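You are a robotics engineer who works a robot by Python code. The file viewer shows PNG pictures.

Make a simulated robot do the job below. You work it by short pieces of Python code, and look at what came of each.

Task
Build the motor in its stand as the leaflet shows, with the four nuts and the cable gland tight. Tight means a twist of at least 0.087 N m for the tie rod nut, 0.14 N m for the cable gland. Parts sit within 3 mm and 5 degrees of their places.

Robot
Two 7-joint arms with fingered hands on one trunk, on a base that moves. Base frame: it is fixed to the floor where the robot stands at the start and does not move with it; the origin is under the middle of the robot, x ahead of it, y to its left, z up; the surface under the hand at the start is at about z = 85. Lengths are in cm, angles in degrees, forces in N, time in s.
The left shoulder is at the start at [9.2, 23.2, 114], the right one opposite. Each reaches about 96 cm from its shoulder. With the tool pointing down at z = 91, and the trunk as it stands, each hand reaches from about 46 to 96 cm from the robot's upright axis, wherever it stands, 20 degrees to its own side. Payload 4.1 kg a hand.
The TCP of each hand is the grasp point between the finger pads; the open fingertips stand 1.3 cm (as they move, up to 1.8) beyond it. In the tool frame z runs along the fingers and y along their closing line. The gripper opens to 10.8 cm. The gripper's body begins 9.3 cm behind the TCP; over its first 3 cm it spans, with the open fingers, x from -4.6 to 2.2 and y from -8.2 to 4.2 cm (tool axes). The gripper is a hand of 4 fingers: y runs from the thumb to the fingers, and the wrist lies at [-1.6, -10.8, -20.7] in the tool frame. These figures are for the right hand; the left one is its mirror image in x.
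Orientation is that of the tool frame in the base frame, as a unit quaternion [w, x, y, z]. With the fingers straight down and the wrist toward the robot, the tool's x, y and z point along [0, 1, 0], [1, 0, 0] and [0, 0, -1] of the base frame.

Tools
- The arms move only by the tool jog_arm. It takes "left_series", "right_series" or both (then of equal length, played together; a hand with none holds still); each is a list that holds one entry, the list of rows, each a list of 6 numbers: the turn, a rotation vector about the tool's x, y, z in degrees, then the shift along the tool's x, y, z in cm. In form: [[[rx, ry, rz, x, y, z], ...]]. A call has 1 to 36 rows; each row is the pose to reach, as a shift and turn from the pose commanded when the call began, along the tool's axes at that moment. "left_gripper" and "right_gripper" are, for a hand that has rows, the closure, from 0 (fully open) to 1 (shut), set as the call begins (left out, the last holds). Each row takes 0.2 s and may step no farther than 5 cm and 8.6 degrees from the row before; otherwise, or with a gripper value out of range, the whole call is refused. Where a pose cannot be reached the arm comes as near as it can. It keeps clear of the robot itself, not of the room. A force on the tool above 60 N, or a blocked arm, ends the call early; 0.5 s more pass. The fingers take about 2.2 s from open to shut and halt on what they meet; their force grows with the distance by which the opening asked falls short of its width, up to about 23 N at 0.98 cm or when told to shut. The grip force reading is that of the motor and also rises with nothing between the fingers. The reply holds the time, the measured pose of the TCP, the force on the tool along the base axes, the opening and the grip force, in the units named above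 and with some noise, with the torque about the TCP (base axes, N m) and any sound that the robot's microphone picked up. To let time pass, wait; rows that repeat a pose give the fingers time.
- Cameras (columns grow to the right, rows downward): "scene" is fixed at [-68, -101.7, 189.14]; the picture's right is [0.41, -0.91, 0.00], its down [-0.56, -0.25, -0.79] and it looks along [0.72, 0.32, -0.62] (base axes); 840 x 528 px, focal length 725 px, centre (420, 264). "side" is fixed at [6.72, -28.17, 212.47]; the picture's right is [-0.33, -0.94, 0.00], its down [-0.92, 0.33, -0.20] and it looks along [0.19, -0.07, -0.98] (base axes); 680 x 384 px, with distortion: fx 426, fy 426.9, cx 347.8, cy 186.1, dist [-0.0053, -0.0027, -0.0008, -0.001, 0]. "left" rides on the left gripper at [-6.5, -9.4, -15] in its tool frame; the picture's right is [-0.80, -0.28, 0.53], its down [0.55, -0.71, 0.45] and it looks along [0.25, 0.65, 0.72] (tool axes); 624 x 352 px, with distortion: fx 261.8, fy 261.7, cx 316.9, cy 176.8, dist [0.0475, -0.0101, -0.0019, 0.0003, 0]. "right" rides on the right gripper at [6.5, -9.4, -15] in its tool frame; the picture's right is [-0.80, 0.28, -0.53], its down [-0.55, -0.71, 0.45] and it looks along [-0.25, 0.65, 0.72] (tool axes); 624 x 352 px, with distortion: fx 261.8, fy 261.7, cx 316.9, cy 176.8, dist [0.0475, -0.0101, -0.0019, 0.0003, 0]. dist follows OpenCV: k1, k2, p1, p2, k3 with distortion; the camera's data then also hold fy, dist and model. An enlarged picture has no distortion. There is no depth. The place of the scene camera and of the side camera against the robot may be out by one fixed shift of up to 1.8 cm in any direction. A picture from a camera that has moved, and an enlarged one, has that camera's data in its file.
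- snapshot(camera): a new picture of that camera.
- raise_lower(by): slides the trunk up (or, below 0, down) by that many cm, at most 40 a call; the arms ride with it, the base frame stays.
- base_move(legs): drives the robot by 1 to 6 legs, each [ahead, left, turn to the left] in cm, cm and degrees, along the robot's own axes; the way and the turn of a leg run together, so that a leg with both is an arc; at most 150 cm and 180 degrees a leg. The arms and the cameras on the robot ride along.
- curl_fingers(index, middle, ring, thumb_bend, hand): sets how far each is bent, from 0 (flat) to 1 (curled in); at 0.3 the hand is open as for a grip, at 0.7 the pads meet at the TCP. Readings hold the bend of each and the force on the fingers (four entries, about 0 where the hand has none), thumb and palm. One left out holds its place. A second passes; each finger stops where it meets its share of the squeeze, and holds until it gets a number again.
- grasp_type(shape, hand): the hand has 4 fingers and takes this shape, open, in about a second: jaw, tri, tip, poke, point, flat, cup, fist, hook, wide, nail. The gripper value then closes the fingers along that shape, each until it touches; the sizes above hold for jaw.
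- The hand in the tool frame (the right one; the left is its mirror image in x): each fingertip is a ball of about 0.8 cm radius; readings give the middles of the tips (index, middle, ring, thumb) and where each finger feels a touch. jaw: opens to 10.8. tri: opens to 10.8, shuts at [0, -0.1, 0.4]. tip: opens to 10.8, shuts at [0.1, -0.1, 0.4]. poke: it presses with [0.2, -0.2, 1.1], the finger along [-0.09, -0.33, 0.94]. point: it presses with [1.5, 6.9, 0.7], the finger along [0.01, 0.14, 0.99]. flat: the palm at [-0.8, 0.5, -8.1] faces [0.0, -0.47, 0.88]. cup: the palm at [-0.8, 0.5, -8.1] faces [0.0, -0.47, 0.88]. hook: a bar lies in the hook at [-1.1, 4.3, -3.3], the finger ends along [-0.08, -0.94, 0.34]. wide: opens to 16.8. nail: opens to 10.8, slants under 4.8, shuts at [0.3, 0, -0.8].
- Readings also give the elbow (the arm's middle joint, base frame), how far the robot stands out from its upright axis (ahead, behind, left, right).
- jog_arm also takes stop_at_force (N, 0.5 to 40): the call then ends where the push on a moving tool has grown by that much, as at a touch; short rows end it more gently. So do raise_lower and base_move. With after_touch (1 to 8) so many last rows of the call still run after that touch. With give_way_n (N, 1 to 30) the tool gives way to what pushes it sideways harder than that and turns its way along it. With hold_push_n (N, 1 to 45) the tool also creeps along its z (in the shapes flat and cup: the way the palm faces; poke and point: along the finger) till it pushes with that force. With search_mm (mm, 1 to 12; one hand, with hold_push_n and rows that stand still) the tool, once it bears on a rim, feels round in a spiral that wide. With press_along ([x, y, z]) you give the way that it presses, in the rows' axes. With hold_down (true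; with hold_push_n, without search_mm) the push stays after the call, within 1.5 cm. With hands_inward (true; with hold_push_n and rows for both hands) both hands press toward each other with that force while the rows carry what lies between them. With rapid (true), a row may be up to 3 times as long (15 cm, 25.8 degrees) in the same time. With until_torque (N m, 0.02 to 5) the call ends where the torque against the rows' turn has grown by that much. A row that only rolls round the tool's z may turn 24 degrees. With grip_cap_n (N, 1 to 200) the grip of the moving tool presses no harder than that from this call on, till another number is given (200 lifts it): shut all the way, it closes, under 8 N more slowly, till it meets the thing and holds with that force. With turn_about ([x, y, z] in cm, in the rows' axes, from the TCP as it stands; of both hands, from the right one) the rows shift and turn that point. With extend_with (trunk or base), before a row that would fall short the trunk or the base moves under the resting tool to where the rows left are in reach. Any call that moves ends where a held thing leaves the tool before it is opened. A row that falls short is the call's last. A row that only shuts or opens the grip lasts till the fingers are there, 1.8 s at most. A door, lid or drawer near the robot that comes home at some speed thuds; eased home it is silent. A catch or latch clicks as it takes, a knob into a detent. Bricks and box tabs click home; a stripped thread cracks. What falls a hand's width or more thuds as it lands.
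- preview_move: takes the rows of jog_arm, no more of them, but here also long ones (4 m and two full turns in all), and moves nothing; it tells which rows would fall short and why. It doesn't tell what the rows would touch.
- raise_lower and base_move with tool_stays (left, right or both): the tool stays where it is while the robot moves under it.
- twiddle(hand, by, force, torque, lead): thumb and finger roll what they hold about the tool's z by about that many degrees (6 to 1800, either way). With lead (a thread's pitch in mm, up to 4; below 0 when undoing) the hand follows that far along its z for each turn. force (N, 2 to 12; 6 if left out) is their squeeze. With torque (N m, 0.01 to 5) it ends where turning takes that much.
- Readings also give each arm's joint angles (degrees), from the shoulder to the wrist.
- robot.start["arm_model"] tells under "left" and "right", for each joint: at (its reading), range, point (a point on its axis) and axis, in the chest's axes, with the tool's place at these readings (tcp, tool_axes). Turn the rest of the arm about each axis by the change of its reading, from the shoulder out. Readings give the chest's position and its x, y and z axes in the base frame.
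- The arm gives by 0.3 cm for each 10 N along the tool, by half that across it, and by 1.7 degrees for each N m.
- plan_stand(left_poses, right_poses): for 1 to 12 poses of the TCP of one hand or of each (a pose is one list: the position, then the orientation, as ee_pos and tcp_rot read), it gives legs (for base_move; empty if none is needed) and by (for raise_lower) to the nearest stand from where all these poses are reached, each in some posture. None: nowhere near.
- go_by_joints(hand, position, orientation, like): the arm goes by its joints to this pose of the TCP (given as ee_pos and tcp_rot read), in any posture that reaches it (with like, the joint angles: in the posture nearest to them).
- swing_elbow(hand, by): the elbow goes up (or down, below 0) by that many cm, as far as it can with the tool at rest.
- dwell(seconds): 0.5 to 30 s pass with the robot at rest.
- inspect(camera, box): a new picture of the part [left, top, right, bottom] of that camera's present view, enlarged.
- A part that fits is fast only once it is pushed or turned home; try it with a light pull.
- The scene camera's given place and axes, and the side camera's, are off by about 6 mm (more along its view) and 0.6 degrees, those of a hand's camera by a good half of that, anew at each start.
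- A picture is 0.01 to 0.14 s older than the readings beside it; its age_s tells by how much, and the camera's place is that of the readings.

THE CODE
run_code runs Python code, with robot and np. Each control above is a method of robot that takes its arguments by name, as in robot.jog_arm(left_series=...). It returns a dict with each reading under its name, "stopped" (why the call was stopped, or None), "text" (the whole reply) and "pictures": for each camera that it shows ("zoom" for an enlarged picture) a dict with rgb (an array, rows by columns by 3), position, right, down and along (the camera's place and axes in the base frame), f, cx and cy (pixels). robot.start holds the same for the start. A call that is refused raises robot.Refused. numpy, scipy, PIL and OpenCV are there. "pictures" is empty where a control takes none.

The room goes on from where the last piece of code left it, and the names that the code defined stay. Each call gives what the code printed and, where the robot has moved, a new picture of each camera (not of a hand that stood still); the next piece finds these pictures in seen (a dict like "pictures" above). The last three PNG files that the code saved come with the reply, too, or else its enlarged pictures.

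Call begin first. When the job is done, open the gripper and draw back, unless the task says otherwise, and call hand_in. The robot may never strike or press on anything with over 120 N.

Request:
begin()

```text
The code runs in /workdir/runs/start0.
clock: 0.0
left_ee_pos: [67.49, -1.77, 114.68]
left_tcp_rot: [-0.002, 0.707, 0.707, 0.001]
left_wrist_force: [0.2, 0.0, 0.7]
left_torque: [0.04, -0.01, 0.01]
left_gripper_width: 10.76
left_grip_force: 0.0
left_shape: jaw
left_bend: [0.3, 0.3, 0.3, 0.3]
left_finger forces: [0.1, 0.0, 0.0, 0.0, 0.0, 0.0]
left_fingertips: [[-0.9, 6.12, 0.39], [1.04, 6.11, 0.36], [2.74, 6.23, 0.03], [0.76, -6.06, 0.24]]
left_joint angles: [93.1, 32.1, -52.8, 97.3, 62.1, -104.1, 75.6]
left_elbow: [46.85, 29.18, 119.96]
right_ee_pos: [10.13, -88.33, 107.41]
right_tcp_rot: [0.0, 0.707, 0.707, -0.001]
right_wrist_force: [-0.4, -0.1, 0.0]
right_torque: [0.0, 0.04, 0.01]
right_gripper_width: 10.78
right_grip_force: 0.1
right_shape: jaw
right_bend: [0.3, 0.3, 0.3, 0.3]
right_finger forces: [0.0, 0.1, 0.0, 0.1, 0.0, 0.1]
right_fingertips: [[0.93, 6.1, 0.46], [-0.98, 6.21, 0.39], [-2.79, 6.17, -0.06], [-0.75, -6.06, 0.21]]
right_joint angles: [-52.9, 76.5, 92.0, 62.2, 97.3, -102.6, -47.1]
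right_elbow: [-8.09, -59.66, 113.35]
trunk travel left (down, up): [-62.5, 31.5]
robot x, y, heading: [0.17, -0.15, -0.1]
stands out: [75.6, 28.9, 35.7, 95.1]
chest position: [0.28, -0.34, 111.86]
chest axes: [[1.0, 0.0, -0.0023], [0.0, 1.0, 0.0028], [0.0023, -0.0028, 1.0]]
at 0 s; pictures: scene, right, left, side
```

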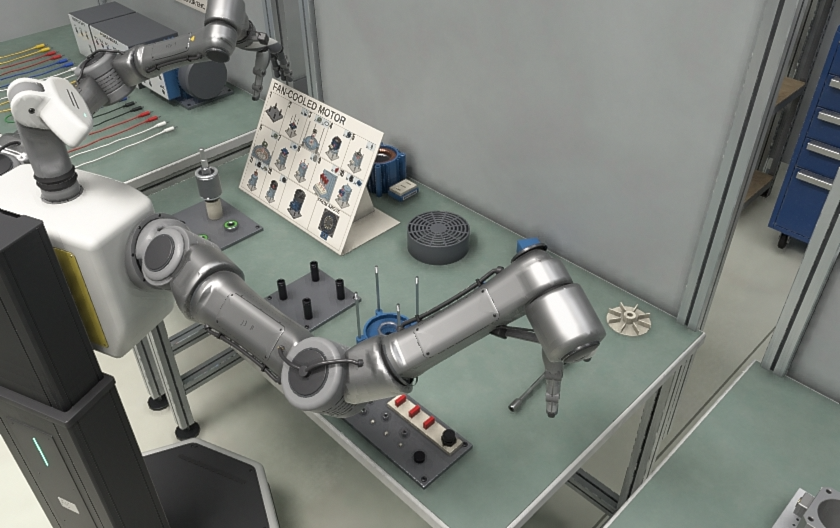

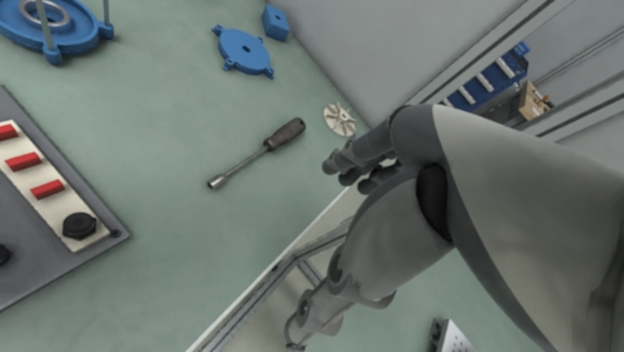

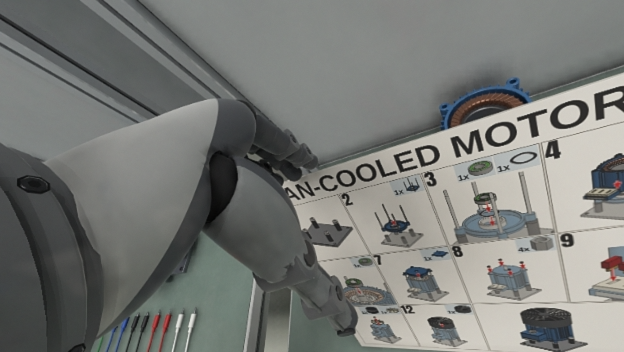

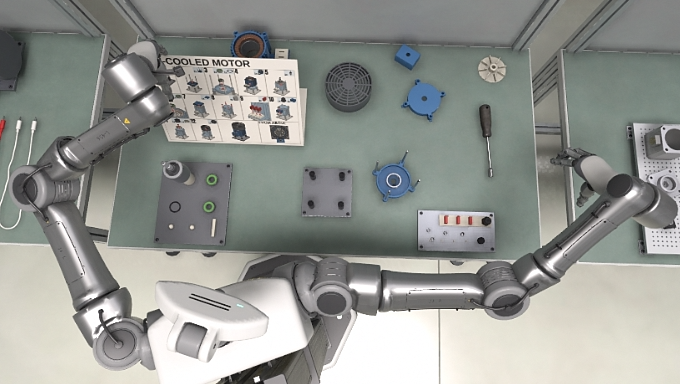

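```python
import os, json
from PIL import Image
print(robot.start.keys())
print(json.dumps(robot.start['arm_model']))
r=robot.inspect(camera='scene',box=[230,70,400,260])
print({k:(v if k!='rgb' else v.shape) for k,v in r['pictures']['zoom'].items()})
r=robot.inspect(camera='left',box=[280,100,624,352])
r=robot.inspect(camera='side',box=[150,50,320,155])
```

```text
dict_keys(['stopped', 'text', 'clock', 'left_ee_pos', 'left_tcp_rot', 'left_wrist_force', 'left_torque', 'left_gripper_width', 'left_grip_force', 'left_shape', 'left_bend', 'left_finger forces', 'left_fingertips', 'left_joint angles', 'left_elbow', 'right_ee_pos', 'right_tcp_rot', 'right_wrist_force', 'right_torque', 'right_gripper_width', 'right_grip_force', 'right_shape', 'right_bend', 'right_finger forces', 'right_fingertips', 'right_joint angles', 'right_elbow', 'trunk travel left (down, up)', 'robot x, y, heading', 'stands out', 'chest position', 'chest axes', 'pictures', 'arm_model'])
{"left": {"at": [93.13, 32.09, -52.79, 97.33, 62.15, -104.07, 75.59], "range": [[-66.0, 170.0], [-23.0, 147.0], [-147.0, 147.0], [2.0, 144.0], [-164.0, 164.0], [-115.0, 115.0], [-172.0, 172.0]], "point": [[6.75, 16.88, 0.0], [8.91, 23.56, 2.18], [19.99, 26.21, 3.65], [46.38, 29.5, 8.22], [49.96, 19.94, 12.4], [56.02, 0.53, 23.92], [59.35, 0.51, 19.54]], "axis": [[0.0007, -0.9562, -0.2929], [-0.0568, -0.2924, 0.9546], [-0.9646, -0.2304, -0.128], [0.2009, -0.3284, -0.9229], [-0.0461, 0.9379, -0.3437], [-0.7713, -0.2521, -0.5844], [-0.6045, 0.003, 0.7966]], "slides": [false, false, false, false, false, false, false], "tcp": [66.91, -1.17, 3.27], "tool_axes": [[-0.0008, 1.0, -0.0044], [1.0, 0.0008, 0.0034], [0.0034, -0.0044, -1.0]]}, "right": {"at": [-52.89, 76.53, 91.97, 62.21, 97.32, -102.62, -47.08], "range": [[-66.0, 170.0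], [-23.0, 147.0], [-147.0, 147.0], [2.0, 144.0], [-164.0, 164.0], [-115.0, 115.0], [-172.0, 172.0]], "point": [[6.75, -16.26, 0.09], [5.01, -23.36, 0.93], [0.34, -33.84, 0.49], [-8.46, -59.33, 1.6], [-6.38, -68.92, 6.62], [-1.26, -89.35, 16.76], [2.06, -89.37, 12.38]], "axis": [[-0.0007, -0.9545, 0.2982], [-0.6051, 0.2378, 0.7598], [-0.4065, -0.9128, -0.0381], [-0.6283, 0.249, 0.737], [0.3972, -0.7119, 0.5792], [-0.5835, -0.683, -0.4394], [0.6044, -0.0039, -0.7966]], "slides": [false, false, false, false, false, false, false], "tcp": [9.63, -87.83, -3.91], "tool_axes": [[0.0001, 1.0, -0.0048], [1.0, -0.0001, 0.0033], [0.0033, -0.0048, -1.0]]}}
{'position': array([ -68.  , -101.7 ,  189.14]), 'right': array([ 0.4085, -0.9127,  0.    ]), 'down': array([-0.5638, -0.2524, -0.7864]), 'along': array([ 0.7178,  0.3213, -0.6177]), 'f': 2015.7, 'cx': 711.8, 'cy': 539.1, 'age_s': 0.092, 'rgb': (528, 840, 3)}
at 0 s; pictures: 002_zoom.png, 003_zoom.png, 004_zoom.png
```

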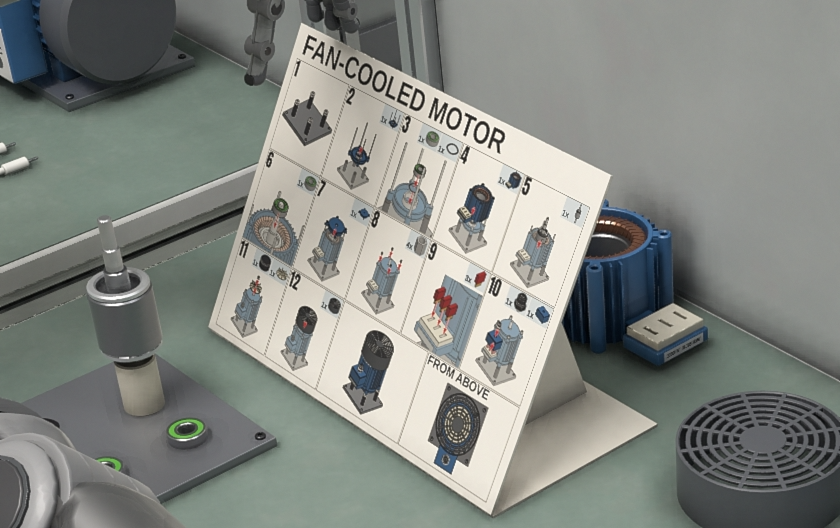

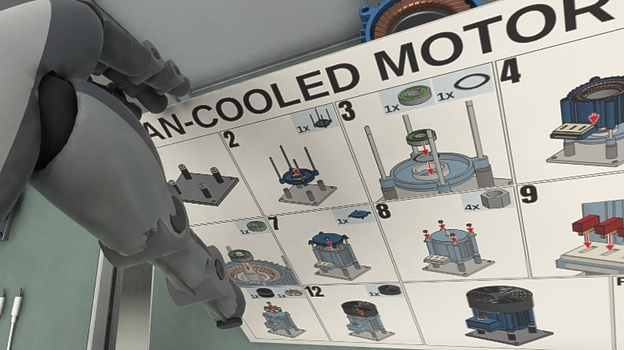

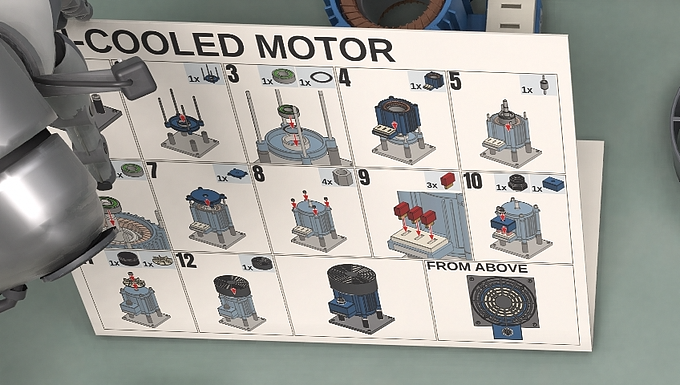

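```python
r=robot.inspect(camera='left',box=[390,145,570,250])
r=robot.inspect(camera='left',box=[470,130,624,230])
r=robot.inspect(camera='left',box=[330,235,510,352])
```

```text
at 0 s; pictures: 005_zoom.png, 006_zoom.png, 007_zoom.png
```

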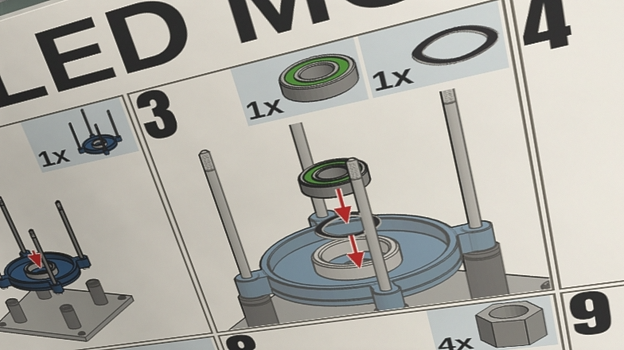

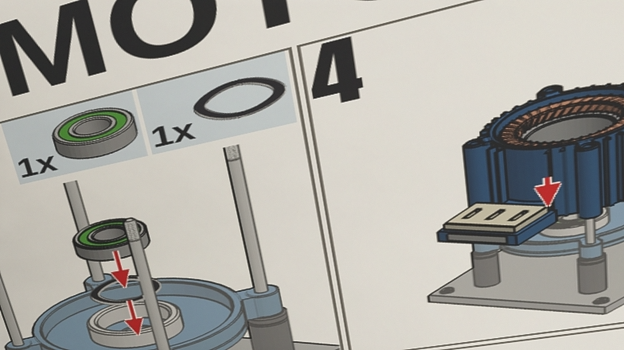

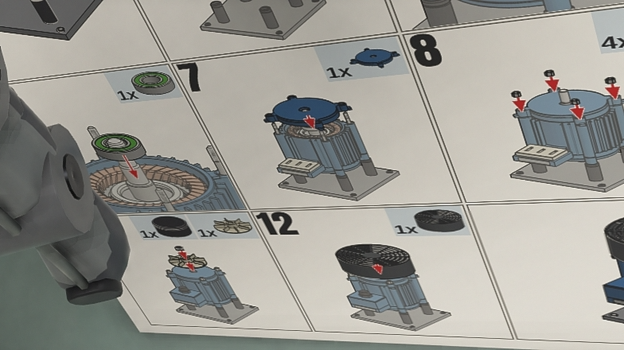

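```python
r=robot.inspect(camera='side',box=[232,62,302,100])
r=robot.inspect(camera='side',box=[232,90,302,128])
r=robot.inspect(camera='side',box=[165,108,255,146])
```

```text
at 0 s; pictures: 008_zoom.png, 009_zoom.png, 010_zoom.png
```

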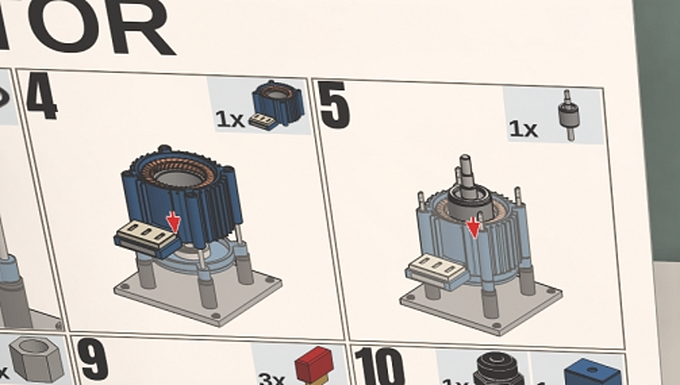

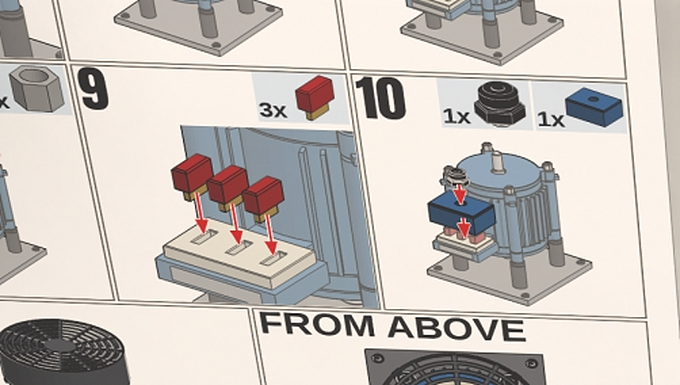

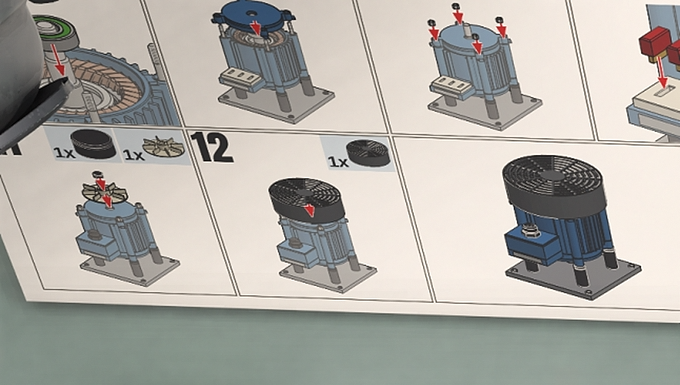

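```python
r=robot.inspect(camera='side',box=[140,150,260,255])
r=robot.inspect(camera='side',box=[290,140,430,230])
r=robot.inspect(camera='side',box=[405,195,510,260])
```

```text
at 0 s; pictures: 011_zoom.png, 012_zoom.png, 013_zoom.png
```

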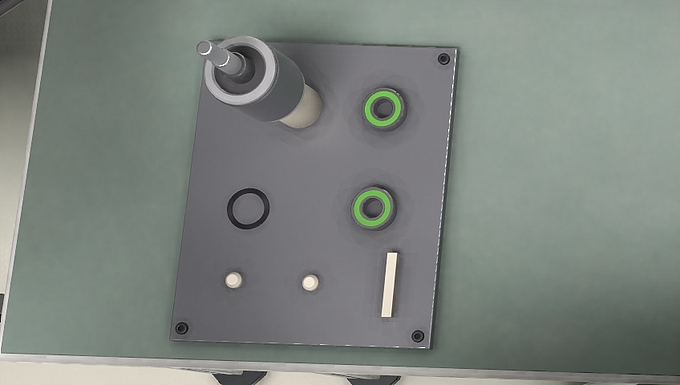

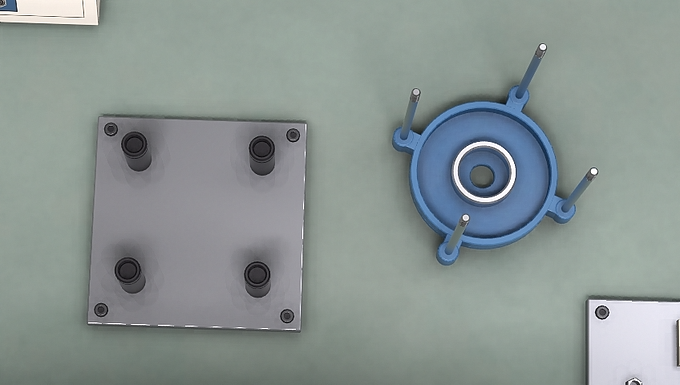

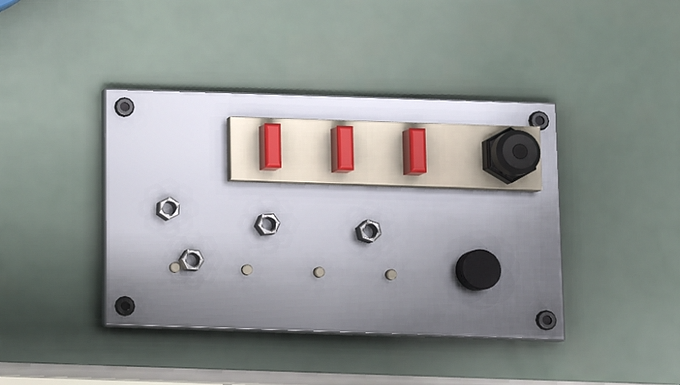

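```python
r=robot.inspect(camera='side',box=[315,35,520,130])
r=robot.inspect(camera='side',box=[220,20,310,70])
r=robot.inspect(camera='side',box=[240,115,310,155])
```

```text
at 0 s; pictures: 014_zoom.png, 015_zoom.png, 016_zoom.png
```

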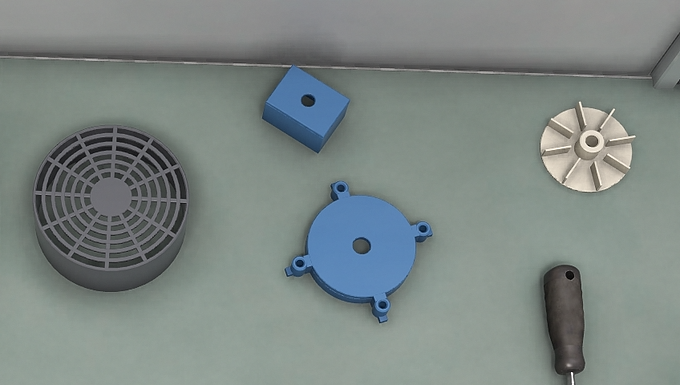

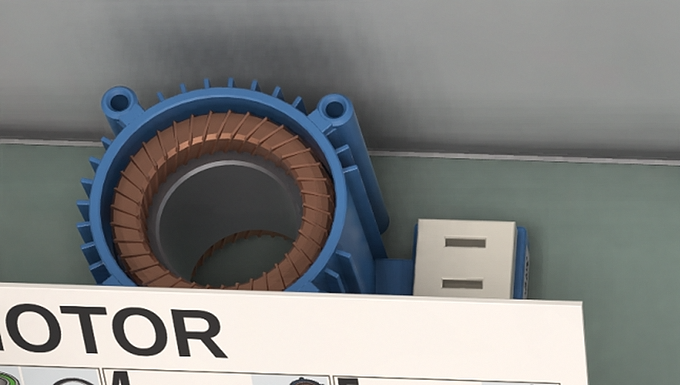

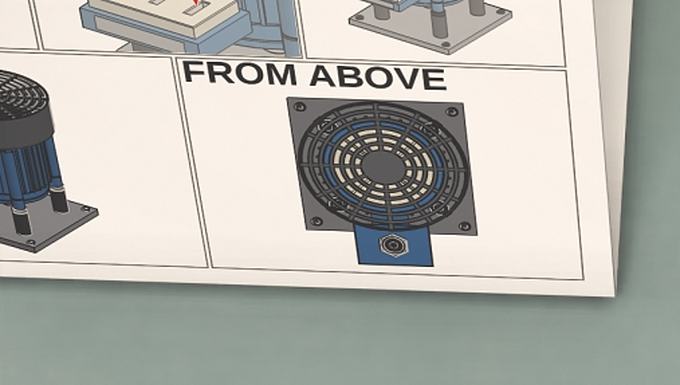

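```python
r=robot.inspect(camera='scene',box=[340,385,490,495])
r=robot.inspect(camera='scene',box=[265,250,435,355])
r=robot.inspect(camera='scene',box=[160,140,280,255])
```

```text
at 0 s; pictures: 017_zoom.png, 018_zoom.png, 019_zoom.png
```

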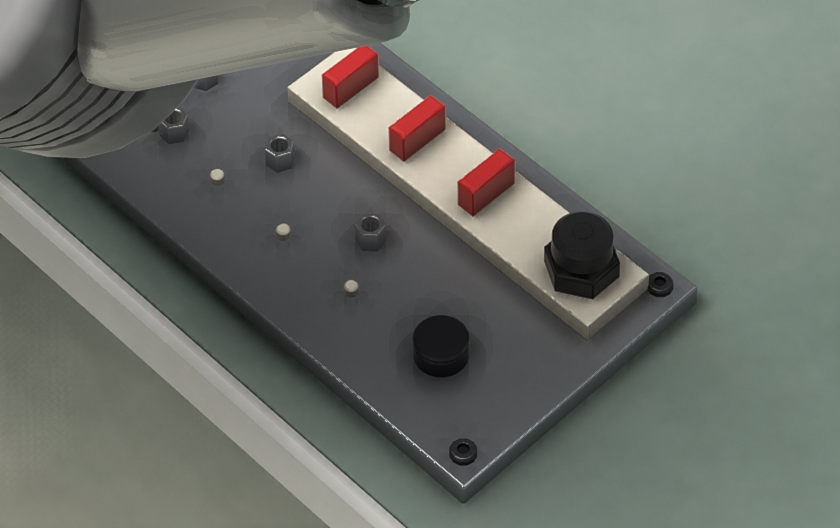

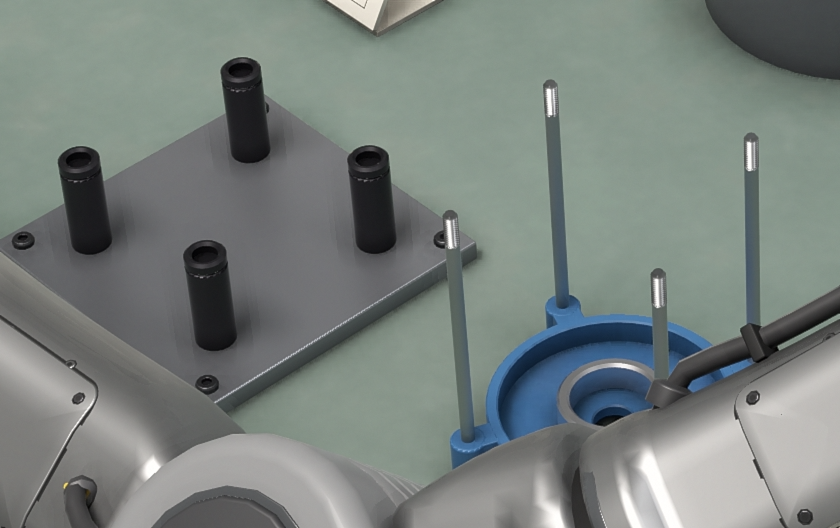

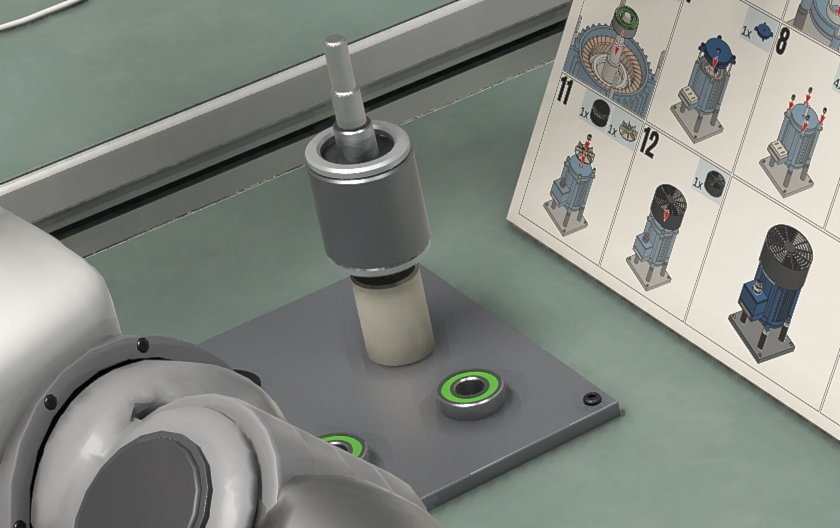

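```python
import time
lib = r'''
import numpy as np, cv2, time, pickle
from PIL import Image, ImageDraw
from scipy.spatial.transform import Rotation as Rot
from scipy.optimize import least_squares
np.set_printoptions(precision=3, suppress=True, linewidth=160)
def q2R(q): return Rot.from_quat([q[1],q[2],q[3],q[0]]).as_matrix()
def R2q(R):
    q=Rot.from_matrix(R).as_quat(); return [float(q[3]),float(q[0]),float(q[1]),float(q[2])]
def rv(v): return Rot.from_rotvec(np.radians(np.array(v,float))).as_matrix()
def Rz(a): return rv([0,0,a])
def Rx(a): return rv([a,0,0])
def Ry(a): return rv([0,a,0])
def rvec(R): return np.degrees(Rot.from_matrix(R).as_rotvec())
def orth(M):
    U,_,V=np.linalg.svd(M); return U@V
def camR(p): return orth(np.array([p['right'],p['down'],p['along']],float).T)
def Kd(p):
    K=np.array([[p['f'],0,p['cx']],[0,p.get('fy',p['f']),p['cy']],[0,0,1.]])
    d=np.array(p.get('dist',[0,0,0,0,0]),float)
    return K,d
def nrm(p,uv):
    K,d=Kd(p)
    return cv2.undistortPoints(np.array(uv,float).reshape(-1,1,2),K,d).reshape(-1,2)
def ray(p,uv):
    n=nrm(p,uv)[0]; d=camR(p)@np.array([n[0],n[1],1.]); return np.array(p['position'],float),d/np.linalg.norm(d)
def onz(p,uv,z):
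    o,d=ray(p,uv); return o+d*(z-o[2])/d[2]
def proj(p,X):
    X=np.array(X,float); one=X.ndim==1
    K,d=Kd(p); Xc=(X.reshape(-1,3)-np.array(p['position']))@camR(p)
    uv=cv2.projectPoints(Xc,np.zeros(3),np.zeros(3),K,d)[0].reshape(-1,2)
    return uv[0] if one else uv
def tri(obs):
    A=np.zeros((3,3));b=np.zeros(3);rs=[]
    for p,uv in obs:
        o,d=ray(p,uv);M=np.eye(3)-np.outer(d,d);A+=M;b+=M@o;rs.append((M,o))
    X=np.linalg.solve(A,b)
    return X,np.array([np.linalg.norm(M@(X-o)) for M,o in rs])
'''
open('lib0.py','w').write(lib); exec(lib)
S0=robot.start['pictures']
for k,p in S0.items(): print(k,{a:b for a,b in p.items() if a!='rgb'})
pts={'stand':(327,193),'shield':(394,180),'top':(424,99),'lid':(406,57),'fan':(491,70),'cover':(348,88),'stator':(253,50),'driver':(487,140),'rotor':(190,180),'b1':(212,180),'b2':(209,207),'washer':(175,207),'tray':(456,231),'benchFL':(108,246),'benchFR':(540,258),'benchBL':(128,41),'benchBR':(528,50)}
for k,uv in pts.items(): print(k,onz(S0['side'],uv,85))
```

```text
scene {'position': array([ -68.  , -101.7 ,  189.14]), 'right': array([ 0.408, -0.913,  0.   ]), 'down': array([-0.564, -0.252, -0.786]), 'along': array([ 0.718,  0.321, -0.618]), 'f': 725.3, 'cx': 420.0, 'cy': 264.0, 'age_s': 0.092}
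right {'position': array([  0.76, -81.7 , 122.47]), 'right': array([ 0.284, -0.799,  0.531]), 'down': array([-0.706, -0.549, -0.448]), 'along': array([ 0.649, -0.247, -0.72 ]), 'f': 261.8, 'cx': 316.9, 'cy': 176.8, 'fy': 261.7, 'dist': array([ 0.048, -0.01 , -0.002,  0.   ,  0.   ]), 'model': 'radial', 'age_s': 0.096}
left {'position': array([ 58.15,  -8.38, 129.69]), 'right': array([-0.284, -0.797, -0.533]), 'down': array([-0.706,  0.55 , -0.447]), 'along': array([ 0.649,  0.249, -0.719]), 'f': 261.8, 'cx': 316.9, 'cy': 176.8, 'fy': 261.7, 'dist': array([ 0.048, -0.01 , -0.002,  0.   ,  0.   ]), 'model': 'radial', 'age_s': 0.077}
side {'position': array([  6.72, -28.17, 212.47]), 'right': array([-0.333, -0.943,  0.   ]), 'down': array([-0.923,  0.326, -0.204]), 'along': array([ 0.193, -0.068, -0.979]), 'f': 426.0, 'cx': 347.8, 'cy': 186.1, 'fy': 426.9, 'dist': array([-0.005, -0.003, -0.001, -0.001,  0.   ]), 'model': 'radial', 'age_s': 0.083}
stand [ 31.898 -30.337  85.   ]
shield [ 28.89  -51.021  85.   ]
top [ 50.44  -69.423  85.   ]
lid [ 65.976 -69.247  85.   ]
fan [ 52.53  -93.647  85.   ]
cover [ 62.055 -47.777  85.   ]
stator [ 84.954 -22.89   85.   ]
driver [ 31.16  -83.029  85.   ]
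rotor [49.691  7.949 85.   ]
b1 [47.449  1.588 85.   ]
b2 [39.694  4.715 85.   ]
washer [43.113 14.421 85.   ]
tray [  8.092 -63.02   85.   ]
benchFL [38.374 36.217 85.   ]
benchFR [ -7.619 -83.473  85.   ]
benchBL [101.772  14.978  85.   ]
benchBR [  55.016 -107.97    85.   ]
at 0 s; pictures: none, as the robot has not moved
```

```python
lib1 = r'''
RW=Rz(21.0)   # base -> bench frame
R0=np.array([[0,1,0],[1,0,0],[0,0,-1.]]).T
def Rt(yaw,pitch=0,roll=0):
    # yaw: direction of tool y in bench frame; pitch>0: fingers lean forward (along tool y)
    return Rz(yaw)@Ry(-pitch)@Rx(roll)@R0
ST={'L':robot.start}
LOG=[]
def upd(r):
    if 'right_ee_pos' in r or 'left_ee_pos' in r:
        d=dict(ST['L']); d.update(r); ST['L']=d
    return r
def pose(h,r=None):
    r=r or ST['L']; return RW@np.array(r[h+'_ee_pos'],float), RW@q2R(r[h+'_tcp_rot'])
def force(h,r=None):
    r=r or ST['L']; return RW@np.array(r[h+'_wrist_force'],float)
def torque(h,r=None):
    r=r or ST['L']; return RW@np.array(r[h+'_torque'],float)
def tips(h,r=None):
    r=r or ST['L']; p,R=pose(h,r); return p+np.array(r[h+'_fingertips'])@R.T
def ypr(R):
    a=Rot.from_matrix(R@R0.T).as_euler('ZYX',degrees=True); return np.array([a[0],-a[1],a[2]])
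def basepose(r=None):
    r=r or ST['L']; x,y,a=r['robot x, y, heading']; p=RW@np.array([x,y,0]); return np.array([p[0],p[1],a+21])
def st(h,r=None,full=False):
    r=r or ST['L']; p,R=pose(h,r)
    print(h[0].upper(),'p',np.round(p,2),'ypr',np.round(ypr(R),1),'F',np.round(force(h,r),1),'T',np.round(torque(h,r),2),'w',r[h+'_gripper_width'],'g',r[h+'_grip_force'],'stop:',r.get('stopped'))
    if full: print('   tips',r[h+'_fingertips'],'ff',r[h+'_finger forces'],'bend',r[h+'_bend'],'q',r[h+'_joint angles'],'elb',np.round(RW@np.array(r[h+'_elbow']),1))
KNOWN=('clock','left_','right_','trunk travel','robot x','stands out','chest ')
def extra(r):
    out=[l for l in r['text'].split('\n') if l.strip() and (not l.startswith(KNOWN) or 'touch' in l)]
    return ' | '.join(out)
def toW(p,cam=None):
    p=dict(p)
    for k in ('position','right','down','along'): p[k]=RW@np.array(p[k],float)
    p['cam']=cam
    return p
def rows_to(p0,Ra,p1,Rb,step=3.0,ang=6.0,n=None):
    d=Ra.T@(np.array(p1,float)-p0); w=rvec(Ra.T@Rb)
    n=n or max(1,int(np.ceil(max(np.linalg.norm(d)/step,np.linalg.norm(w)/ang))))
    return [list(map(float,np.r_[w*i/n,d*i/n])) for i in range(1,n+1)]
def jog(h,rows,grip=None,**kw):
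    a={h+'_series':[[list(map(float,x)) for x in rows]]}
    if grip is not None: a[h+'_gripper']=float(grip)
    r=upd(robot.jog_arm(**a,**kw)); return r
AM=robot.start['arm_model']
def chest(r=None):
    r=r or ST['L']; return RW@np.array(r['chest position'],float), RW@orth(np.array(r['chest axes'],float).T)
def fk(h,q):
    m=AM[h]; R=np.eye(3); t=np.zeros(3); P=[];A=[]
    for i in range(7):
        a=np.array(m['axis'][i]);a/=np.linalg.norm(a);c=np.array(m['point'][i])
        P.append(R@c+t);A.append(R@a)
        Ri=Rot.from_rotvec(a*np.radians(q[i]-m['at'][i])).as_matrix()
        t=t+R@(c-Ri@c); R=R@Ri
    return R@np.array(m['tcp'])+t, R@orth(np.array(m['tool_axes']).T), np.array(P), np.array(A)
'''
open('lib1.py','w').write(lib1); exec(lib1)
for i in range(4):
    r=upd(robot.dwell(seconds=0.5)); print(r['right_ee_pos'],r['right_tcp_rot'],r['robot x, y, heading'],r['right_wrist_force'],r['right_torque'])
print(r['text'])
print(r.keys())
for h in ('left','right'):
    st(h,full=True)
    p,R,P,A=fk(h,r[h+'_joint angles']); c,C=chest(); print(c+C@p, (c+P@C.T))
print(basepose())
```

```text
[10.15, -88.28, 107.38] [-0.002, 0.707, 0.707, -0.001] [0.17, -0.15, -0.1] [0.3, -1.2, 1.1] [0.0, 0.02, -0.03]
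[10.15, -88.28, 107.38] [-0.001, 0.707, 0.707, 0.0] [0.17, -0.15, -0.1] [-0.3, -0.1, 0.2] [0.0, 0.0, 0.0]
[10.15, -88.28, 107.39] [-0.001, 0.707, 0.707, 0.0] [0.17, -0.15, -0.1] [-0.1, 0.3, -0.6] [0.04, -0.02, 0.02]
[10.16, -88.28, 107.39] [-0.001, 0.707, 0.707, 0.0] [0.17, -0.15, -0.1] [0.0, 0.0, 0.1] [0.0, 0.0, 0.0]
clock: 2.0
left_ee_pos: [67.44, -1.75, 114.68]
left_tcp_rot: [-0.002, 0.707, 0.707, 0.001]
left_wrist_force: [0.5, 0.3, 0.4]
left_mean force: [-0.02, -0.08, -0.02]
left_torque: [0.0, -0.01, -0.02]
left_gripper_width: 10.76
left_grip_force: 0.1
left_shape: jaw
left_bend: [0.3, 0.3, 0.3, 0.3]
left_finger forces: [0.0, 0.0, 0.0, 0.0, 0.1, 0.0]
left_fingertips: [[-0.9, 6.12, 0.39], [1.04, 6.11, 0.36], [2.74, 6.23, 0.03], [0.76, -6.06, 0.24]]
left_joint angles: [93.1, 32.1, -52.8, 97.4, 62.2, -104.2, 75.6]
left_elbow: [46.85, 29.18, 119.96]
right_ee_pos: [10.16, -88.28, 107.39]
right_tcp_rot: [-0.001, 0.707, 0.707, 0.0]
right_wrist_force: [0.0, 0.0, 0.1]
right_mean force: [-0.21, -0.27, -0.18]
right_torque: [0.0, 0.0, 0.0]
right_gripper_width: 10.78
right_grip_force: 0.1
right_shape: jaw
right_bend: [0.3, 0.3, 0.3, 0.3]
right_finger forces: [0.0, 0.1, 0.0, 0.0, 0.0, 0.0]
right_fingertips: [[0.93, 6.1, 0.46], [-0.98, 6.21, 0.39], [-2.79, 6.17, -0.06], [-0.75, -6.06, 0.21]]
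right_joint angles: [-52.9, 76.5, 91.9, 62.4, 97.3, -102.6, -46.9]
right_elbow: [-8.27, -59.58, 113.1]
trunk travel left (down, up): [-62.5, 31.5]
robot x, y, heading: [0.17, -0.15, -0.1]
stands out: [75.6, 28.9, 35.7, 95.1]
chest position: [0.28, -0.34, 111.86]
chest axes: [[1.0, 0.0, -0.0023], [0.0, 1.0, 0.0028], [0.0023, -0.0028, 1.0]]
dict_keys(['stopped', 'text', 'clock', 'left_ee_pos', 'left_tcp_rot', 'left_wrist_force', 'left_mean force', 'left_torque', 'left_gripper_width', 'left_grip_force', 'left_shape', 'left_bend', 'left_finger forces', 'left_fingertips', 'left_joint angles', 'left_elbow', 'right_ee_pos', 'right_tcp_rot', 'right_wrist_force', 'right_mean force', 'right_torque', 'right_gripper_width', 'right_grip_force', 'right_shape', 'right_bend', 'right_finger forces', 'right_fingertips', 'right_joint angles', 'right_elbow', 'trunk travel left (down, up)', 'robot x, y, heading', 'stands out', 'chest position', 'chest axes', 'pictures'])
L p [ 63.59  22.53 114.68] ypr [21.  -0.1  0.2] F [0.4 0.5 0.4] T [ 0.   -0.01 -0.02] w 10.76 g 0.1 stop: None
   tips [[-0.9, 6.12, 0.39], [1.04, 6.11, 0.36], [2.74, 6.23, 0.03], [0.76, -6.06, 0.24]] ff [0.0, 0.0, 0.0, 0.0, 0.1, 0.0] bend [0.3, 0.3, 0.3, 0.3] q [93.1, 32.1, -52.8, 97.4, 62.2, -104.2, 75.6] elb [ 33.3  44.  120. ]
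[ 63.219  22.686 114.918] [[  0.636  17.961 111.892]
 [  0.265  24.968 114.084]
 [  9.663  31.413 115.531]
 [ 33.133  43.942 120.037]
 [ 39.909  36.285 124.178]
 [ 52.553  20.302 135.617]
 [ 55.645  21.492 131.225]]
R p [ 41.12 -78.78 107.39] ypr [21.  -0.1  0.1] F [0.  0.  0.1] T [0. 0. 0.] w 10.78 g 0.1 stop: None
   tips [[0.93, 6.1, 0.46], [-0.98, 6.21, 0.39], [-2.79, 6.17, -0.06], [-0.75, -6.06, 0.21]] ff [0.0, 0.1, 0.0, 0.0, 0.0, 0.0] bend [0.3, 0.3, 0.3, 0.3] q [-52.9, 76.5, 91.9, 62.4, 97.3, -102.6, -46.9] elb [ 13.6 -58.6 113.1]
[ 40.857 -78.708 107.673] [[ 12.512 -12.978 111.889]
 [ 13.435 -20.232 112.713]
 [ 12.824 -31.688 112.252]
 [ 13.737 -58.641 113.3  ]
 [ 19.155 -66.837 118.296]
 [ 31.336 -84.05  128.384]
 [ 34.421 -82.875 123.99 ]]
[ 0.212 -0.079 20.9  ]
at 2 s; pictures: scene, side
```

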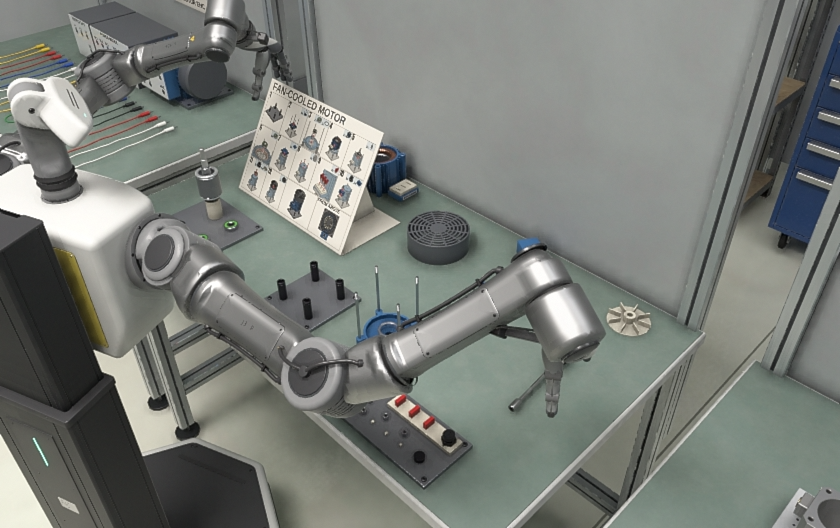

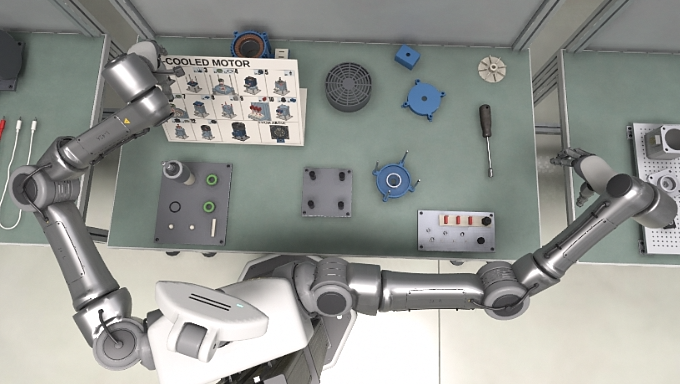

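```python
lib2=r'''
def ik(h,p,R,q0,it=60,center=0.05):
    lo,hi=np.array(AM[h]['range']).T; q=np.array(q0,float); mid=(lo+hi)/2
    for k in range(it):
        pp,RR,P,A=fk(h,q)
        e=np.r_[p-pp, 30*Rot.from_matrix(R@RR.T).as_rotvec()]
        J=np.vstack([np.cross(A,pp-P).T,30*A.T])
        Ji=J.T@np.linalg.inv(J@J.T+np.eye(6)*1.0)
        dq=Ji@e
        m=np.minimum(q-lo,hi-q); g=-np.sign(q-mid)*np.exp(-m/15)*0.5
        if k<it-8: dq+=(np.eye(7)-np.linalg.pinv(J)@J)@g
        s=np.abs(dq).max()
        if s>0.3: dq*=0.3/s
        q=np.clip(q+np.degrees(dq),lo,hi)
    pp,RR,P,A=fk(h,q)
    err=np.linalg.norm(p-pp)+0.5*np.linalg.norm(rvec(R@RR.T))
    return q,err,np.minimum(q-lo,hi-q).min(),P
'''
open('lib2.py','w').write(lib2); exec(lib2)
q0=[20,50,60,90,60,-90,-40]
t=time.time()
for cz in (112,125,138):
  for (x,y) in ((45,-20),(55,-20),(65,-20),(75,-20),(55,0),(55,-35)):
    out=[]
    q=np.array(q0,float)
    for yaw in (-60,-30,0,30,60,90,120):
        q,err,m,P=ik('right',np.array([x,y,95-cz]),Rt(yaw),q0,it=40)
        out.append('%4.0f/%3.0f'%(m,P[3][2]+cz) if err<0.5 else '   --   ')
    print(cz,x,y,' '.join(out))
print(time.time()-t)
```

```text
112 45 -20    --       --       --       --       --       8/107   18/112
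112 55 -20    --       --       3/113    7/106   16/105   27/109   32/114
112 65 -20    3/ 92    5/ 89   23/109   27/105   36/106   38/110   26/116
112 75 -20   11/ 97   10/ 93   28/103   40/104   41/107   31/112    5/115
112 55 0    --       --      13/121   13/111   18/106   28/107   39/112
112 55 -35    5/ 90    6/114    9/109   15/106   26/108   35/112   24/117
125 45 -20    1/ 91    4/ 89    --       --       2/107   11/111   20/117
125 55 -20    4/ 93    6/ 91   12/ 99   13/104   19/107   30/113   37/119
125 65 -20    8/ 97   10/ 94   22/100   32/104   39/109   41/114   31/121
125 75 -20   14/102   19/100   30/102   41/105   43/110   35/117    --   
125 55 0    --       2/ 93    5/ 93   20/104   23/106   31/110   43/116
125 55 -35   11/ 93    8/ 91   14/104   19/107   28/111   40/117   31/122
138 45 -20   11/101   19/100   13/101   11/105   14/110   21/115   29/122
138 55 -20   12/102   20/101   27/103   26/106   30/111   39/117   40/124
138 65 -20   15/106   25/104   37/106   44/108   46/113   42/119   33/125
138 75 -20   23/112   33/110   40/110   45/112   47/116   33/124    --   
138 55 0    4/106   13/103   24/104   34/106   35/108   42/114   44/120
138 55 -35   18/101   27/102   28/104   30/109   38/115   42/121   34/127
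2.346911907196045
at 2 s; pictures: none, as the robot has not moved
```

```python
r=upd(robot.raise_lower(by=23)); print(extra(r)); st('left'); st('right')
lib3=r'''
def base_to(X,Y,A=0,**kw):
    b=basepose(); d=Rz(-b[2])@np.array([X-b[0],Y-b[1],0]); legs=[]
    if np.linalg.norm(d)>0.3: legs.append([float(d[0]),float(d[1]),0.0])
    if abs(A-b[2])>0.8: legs.append([0.0,0.0,float(A-b[2])])
    if not legs: return ST['L']
    r=upd(robot.base_move(legs=legs,**kw)); print('base',np.round(basepose(),2),r['stopped'],extra(r)); return r
'''
open('lib3.py','w').write(lib3); exec(lib3)
r=base_to(-20,0,0); st('left'); st('right')
```

```text
L p [ 63.75  22.42 137.61] ypr [21.  -0.2  0.2] F [0.6 0.2 0.3] T [-0.03 -0.   -0.02] w 10.76 g 0.1 stop: None
R p [ 41.24 -78.94 130.24] ypr [21.  -0.2  0.1] F [ 0.2  0.5 -0.7] T [ 0.03  0.   -0.03] w 10.78 g 0.1 stop: None
base [-20.25   0.22  -0.4 ] None 
L p [ 47.31  -2.07 137.74] ypr [-0.3 -0.   0.2] F [0.9 0.  0.6] T [0.03 0.   0.01] w 10.76 g 0.0 stop: None
R p [-10.45 -88.41 130.31] ypr [-0.3 -0.1  0.1] F [-0.6  0.3  0.4] T [-0.    0.01 -0.01] w 10.78 g 0.0 stop: None
at 9 s; pictures: scene, right, left, side
```

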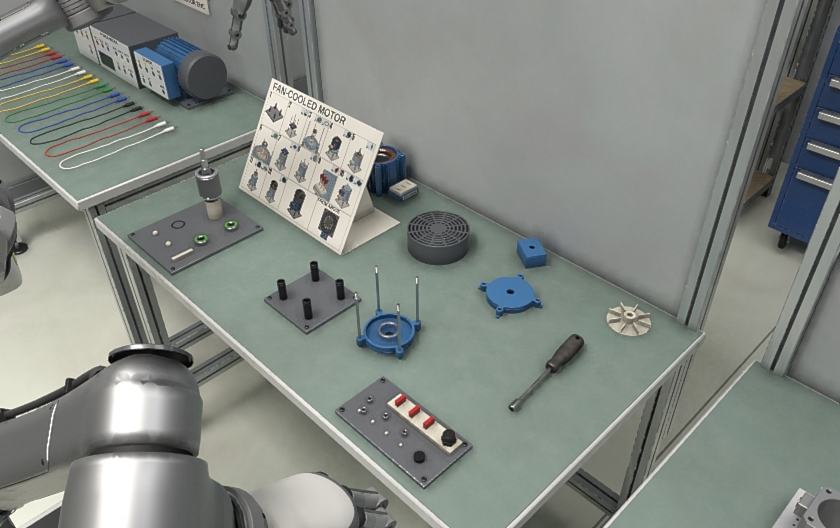

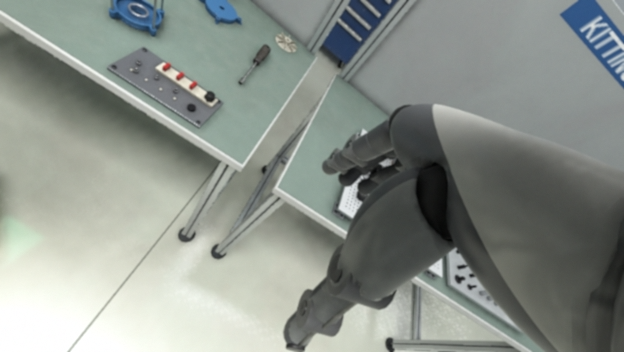

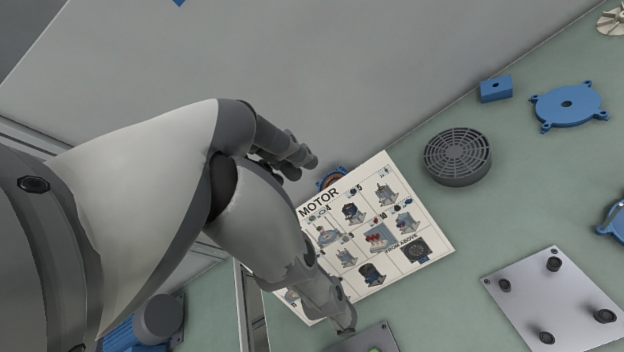

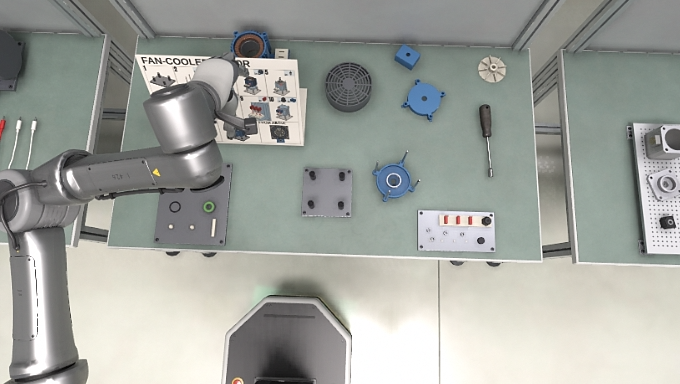

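```python
lib4=r'''
SZ={'scene':(840,528),'side':(680,384),'left':(624,352),'right':(624,352)}
def _att(p,cam):
    p=toW(p,cam)
    if cam in('left','right'): p['hand']=pose(cam)
    p['raw']={k:p[k].copy() for k in('position','right','down','along')}
    return cal(p)
CAL={}
def cal(p):
    c=CAL.get(p['cam']); R=camR(p['raw']); o=p['raw']['position']
    if c is not None: o=o+R@c[3:6]; R=R@rv(c[:3])
    p['position']=o; p['right'],p['down'],p['along']=R.T
    return p
def snap(cam):
    r=upd(robot.snapshot(camera=cam)); return _att(r['pictures'][cam],cam)
def zbox(cam,box):
    W,H=SZ[cam]; l,t,rr,b=box; w=rr-l;h=b-t
    l=min(max(l,0),W-w); t=min(max(t,0),H-h)
    r=upd(robot.inspect(camera=cam,box=[int(round(l)),int(round(t)),int(round(l+w)),int(round(t+h))])); return _att(r['pictures']['zoom'],cam)
def zoom(cam,X,k=6,full=None):
    W,H=SZ[cam]
    uv=np.array(X,float) if len(X)==2 else proj(full or snap(cam),X)
    return zbox(cam,[uv[0]-W/k/2,uv[1]-H/k/2,uv[0]+W/k/2,uv[1]+H/k/2])
CNT=[0]
def save(im,name=None):
    CNT[0]+=1; fn='v%04d_%s.png'%(CNT[0],name or 'x')
    Image.fromarray(np.ascontiguousarray(im)).save(fn); return fn
def circ(c,r,n=72,R=None):
    a=np.linspace(0,2*np.pi,n,endpoint=False); P=np.c_[np.cos(a),np.sin(a),0*a]*r
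    if R is not None: P=P@R.T
    return np.array(c,float)+P
def draw(p,pts=(),circs=(),lines=(),s=1,gamma=1.0,grid=False,crop=None):
    im=p['rgb']
    if gamma!=1: im=(255*(im/255.)**gamma).astype(np.uint8)
    im=cv2.resize(im,None,fx=s,fy=s,interpolation=cv2.INTER_CUBIC) if s!=1 else im.copy()
    im=np.ascontiguousarray(im)
    f=lambda uv:tuple(int(round(((v+.5)*s-.5)*16)) for v in np.clip(uv,-5000,5000))
    cols=[(255,0,0),(255,255,0),(0,255,255),(255,0,255),(0,255,0),(255,128,0)]
    for i,X in enumerate(pts):
        uv=proj(p,X) if len(X)==3 else np.array(X,float)
        for d in([4,0],[0,4]): cv2.line(im,f(uv-np.array(d)/s),f(uv+np.array(d)/s),cols[i%6],1,cv2.LINE_AA,4)
    for i,c in enumerate(circs):
        for uv in proj(p,circ(c[0],c[1],48,c[2] if len(c)>2 else None)): cv2.circle(im,f(uv),12,cols[i%6],-1,cv2.LINE_AA,4)
    for i,l in enumerate(lines):
        U=proj(p,np.array(l,float))
        for a,b in zip(U[:-1],U[1:]): cv2.line(im,f(a),f(b),cols[i%6],1,cv2.LINE_AA,4)
    if grid:
        H,W=p['rgb'].shape[:2]
        for u in range(0,W,50): cv2.line(im,(int(u*s),0),(int(u*s),6),(255,255,0),1); cv2.putText(im,str(u),(int(u*s)+2,16),0,.35,(255,255,0),1)
        for v in range(50,H,50): cv2.line(im,(0,int(v*s)),(6,int(v*s)),(255,255,0),1); cv2.putText(im,str(v),(8,int(v*s)+4),0,.35,(255,255,0),1)
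    if crop is not None: im=im[int(crop[1]*s):int(crop[3]*s),int(crop[0]*s):int(crop[2]*s)]
    return im
def ortho(p,c,half=3,n=600,grid=1.0,gamma=1.0,circs=(),pts=(),R=None):
    # top view on plane through c; picture up = +X, left = +Y
    c=np.array(c,float); g=(np.arange(n)-(n-1)/2)*2*half/n
    YY,XX=np.meshgrid(-g,-g); P=np.stack([XX,YY,0*XX],-1).reshape(-1,3)
    if R is not None: P=P@R.T
    Xc=(P+c-p['position'])@camR(p); K,d=Kd(p); x=Xc[:,0]/Xc[:,2]; y=Xc[:,1]/Xc[:,2]; r2=x*x+y*y
    k=1+d[0]*r2+d[1]*r2*r2; xd=x*k+2*d[2]*x*y+d[3]*(r2+2*x*x); yd=y*k+d[2]*(r2+2*y*y)+2*d[3]*x*y
    u=(K[0,0]*xd+K[0,2]).reshape(n,n).astype(np.float32); v=(K[1,1]*yd+K[1,2]).reshape(n,n).astype(np.float32)
    im=cv2.remap(p['rgb'],u,v,cv2.INTER_CUBIC)
    if gamma!=1: im=(255*(im/255.)**gamma).astype(np.uint8)
    s=n/(2*half); px=lambda X,Y:((n-1)/2-(Y-c[1])*s,(n-1)/2-(X-c[0])*s)
    if grid:
        ov=im.copy()
        for X in np.arange(np.ceil((c[0]-half)/grid)*grid,c[0]+half,grid):
            v_=int(round(px(X,0)[1])); cv2.line(ov,(0,v_),(n,v_),(255,255,0),1); cv2.putText(im,'%g'%round(X,2),(2,v_-2),0,.38,(255,255,0),1)
        for Y in np.arange(np.ceil((c[1]-half)/grid)*grid,c[1]+half,grid):
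            u_=int(round(px(0,Y)[0])); cv2.line(ov,(u_,0),(u_,n),(255,255,0),1); cv2.putText(im,'%g'%round(Y,2),(u_+2,10),0,.38,(255,255,0),1)
        im=cv2.addWeighted(im,.75,ov,.25,0)
    for cc in circs:
        for X in circ(cc[0],cc[1],48):
            a=px(X[0],X[1]); cv2.circle(im,(int(a[0]*16),int(a[1]*16)),12,(255,0,0),-1,cv2.LINE_AA,4)
    for X in pts:
        a=px(X[0],X[1]); cv2.drawMarker(im,(int(round(a[0])),int(round(a[1]))),(255,0,255),cv2.MARKER_CROSS,9,1)
    return im
def hcat(ims):
    H=max(i.shape[0] for i in ims); return np.hstack([np.pad(i,((0,H-i.shape[0]),(0,3),(0,0))) for i in ims])
def vcat(ims):
    W=max(i.shape[1] for i in ims); return np.vstack([np.pad(i,((0,3),(0,W-i.shape[1]),(0,0))) for i in ims])
def goto(h,p=None,R=None,step=3.0,ang=6.0,grip=None,q=True,**kw):
    p0,Ra=pose(h); p=p0 if p is None else np.array(p,float); R=Ra if R is None else R
    rows=rows_to(p0,Ra,p,R,step,ang)
    if len(rows)>36:
        f=34/len(rows); r=goto(h,p0+(p-p0)*f,Ra@rv(rvec(Ra.T@R)*f),step,ang,grip,True,**kw)
        if r['stopped']: return r
        return goto(h,p,R,step,ang,None,q,**kw)
    r=jog(h,rows,grip,**kw)
    pe,Re=pose(h)
    if not q or r['stopped'] or np.linalg.norm(pe-p)>0.4: st(h); print('   ',extra(r))
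    return r
def rel(h,d,n=None,w=(0,0,0),step=1.0,grip=None,hold=0,q=False,about=None,**kw):
    p0,Ra=pose(h); dl=Ra.T@np.array(d,float); wl=Ra.T@np.array(w,float)
    n=n or max(1,int(np.ceil(max(np.linalg.norm(dl)/step,np.linalg.norm(wl)/5))))
    rows=[np.r_[wl*i/n,dl*i/n] for i in range(1,n+1)]; rows+=[rows[-1]]*hold
    if about is not None: kw['turn_about']=list(map(float,Ra.T@(np.array(about,float)-p0)))
    r=jog(h,rows,grip,**kw)
    if not q or r['stopped']:
        st(h); e=extra(r)
        if e: print('   ',e)
    return r
'''
open('lib4.py','w').write(lib4); exec(lib4)
FS=snap('scene'); FD=snap('side')
Z={}
Z['sc_shield']=zoom('scene',[388,315],4.5)
Z['sc_left']=zoom('scene',[197,225],5)
Z['sc_top']=zoom('scene',[515,280],6)
Z['sc_fan']=zoom('scene',[629,319],6)
Z['sc_drv']=zoom('scene',[548,373],6)
Z['sc_stator']=zoom('scene',[400,175],6)
Z['sc_cover']=zoom('scene',[439,237],6)
Z['sc_tray']=zoom('scene',[404,432],4.8)
Z['sc_stand']=zoom('scene',[312,298],6)
save(hcat([draw(Z['sc_shield']),draw(Z['sc_left'])]));save(hcat([draw(Z['sc_top']),draw(Z['sc_fan'])]));save(hcat([draw(Z['sc_drv']),draw(Z['sc_stator'])]))
```

```text
at 9 s; pictures: v0001_x.png, v0002_x.png, v0003_x.png
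```

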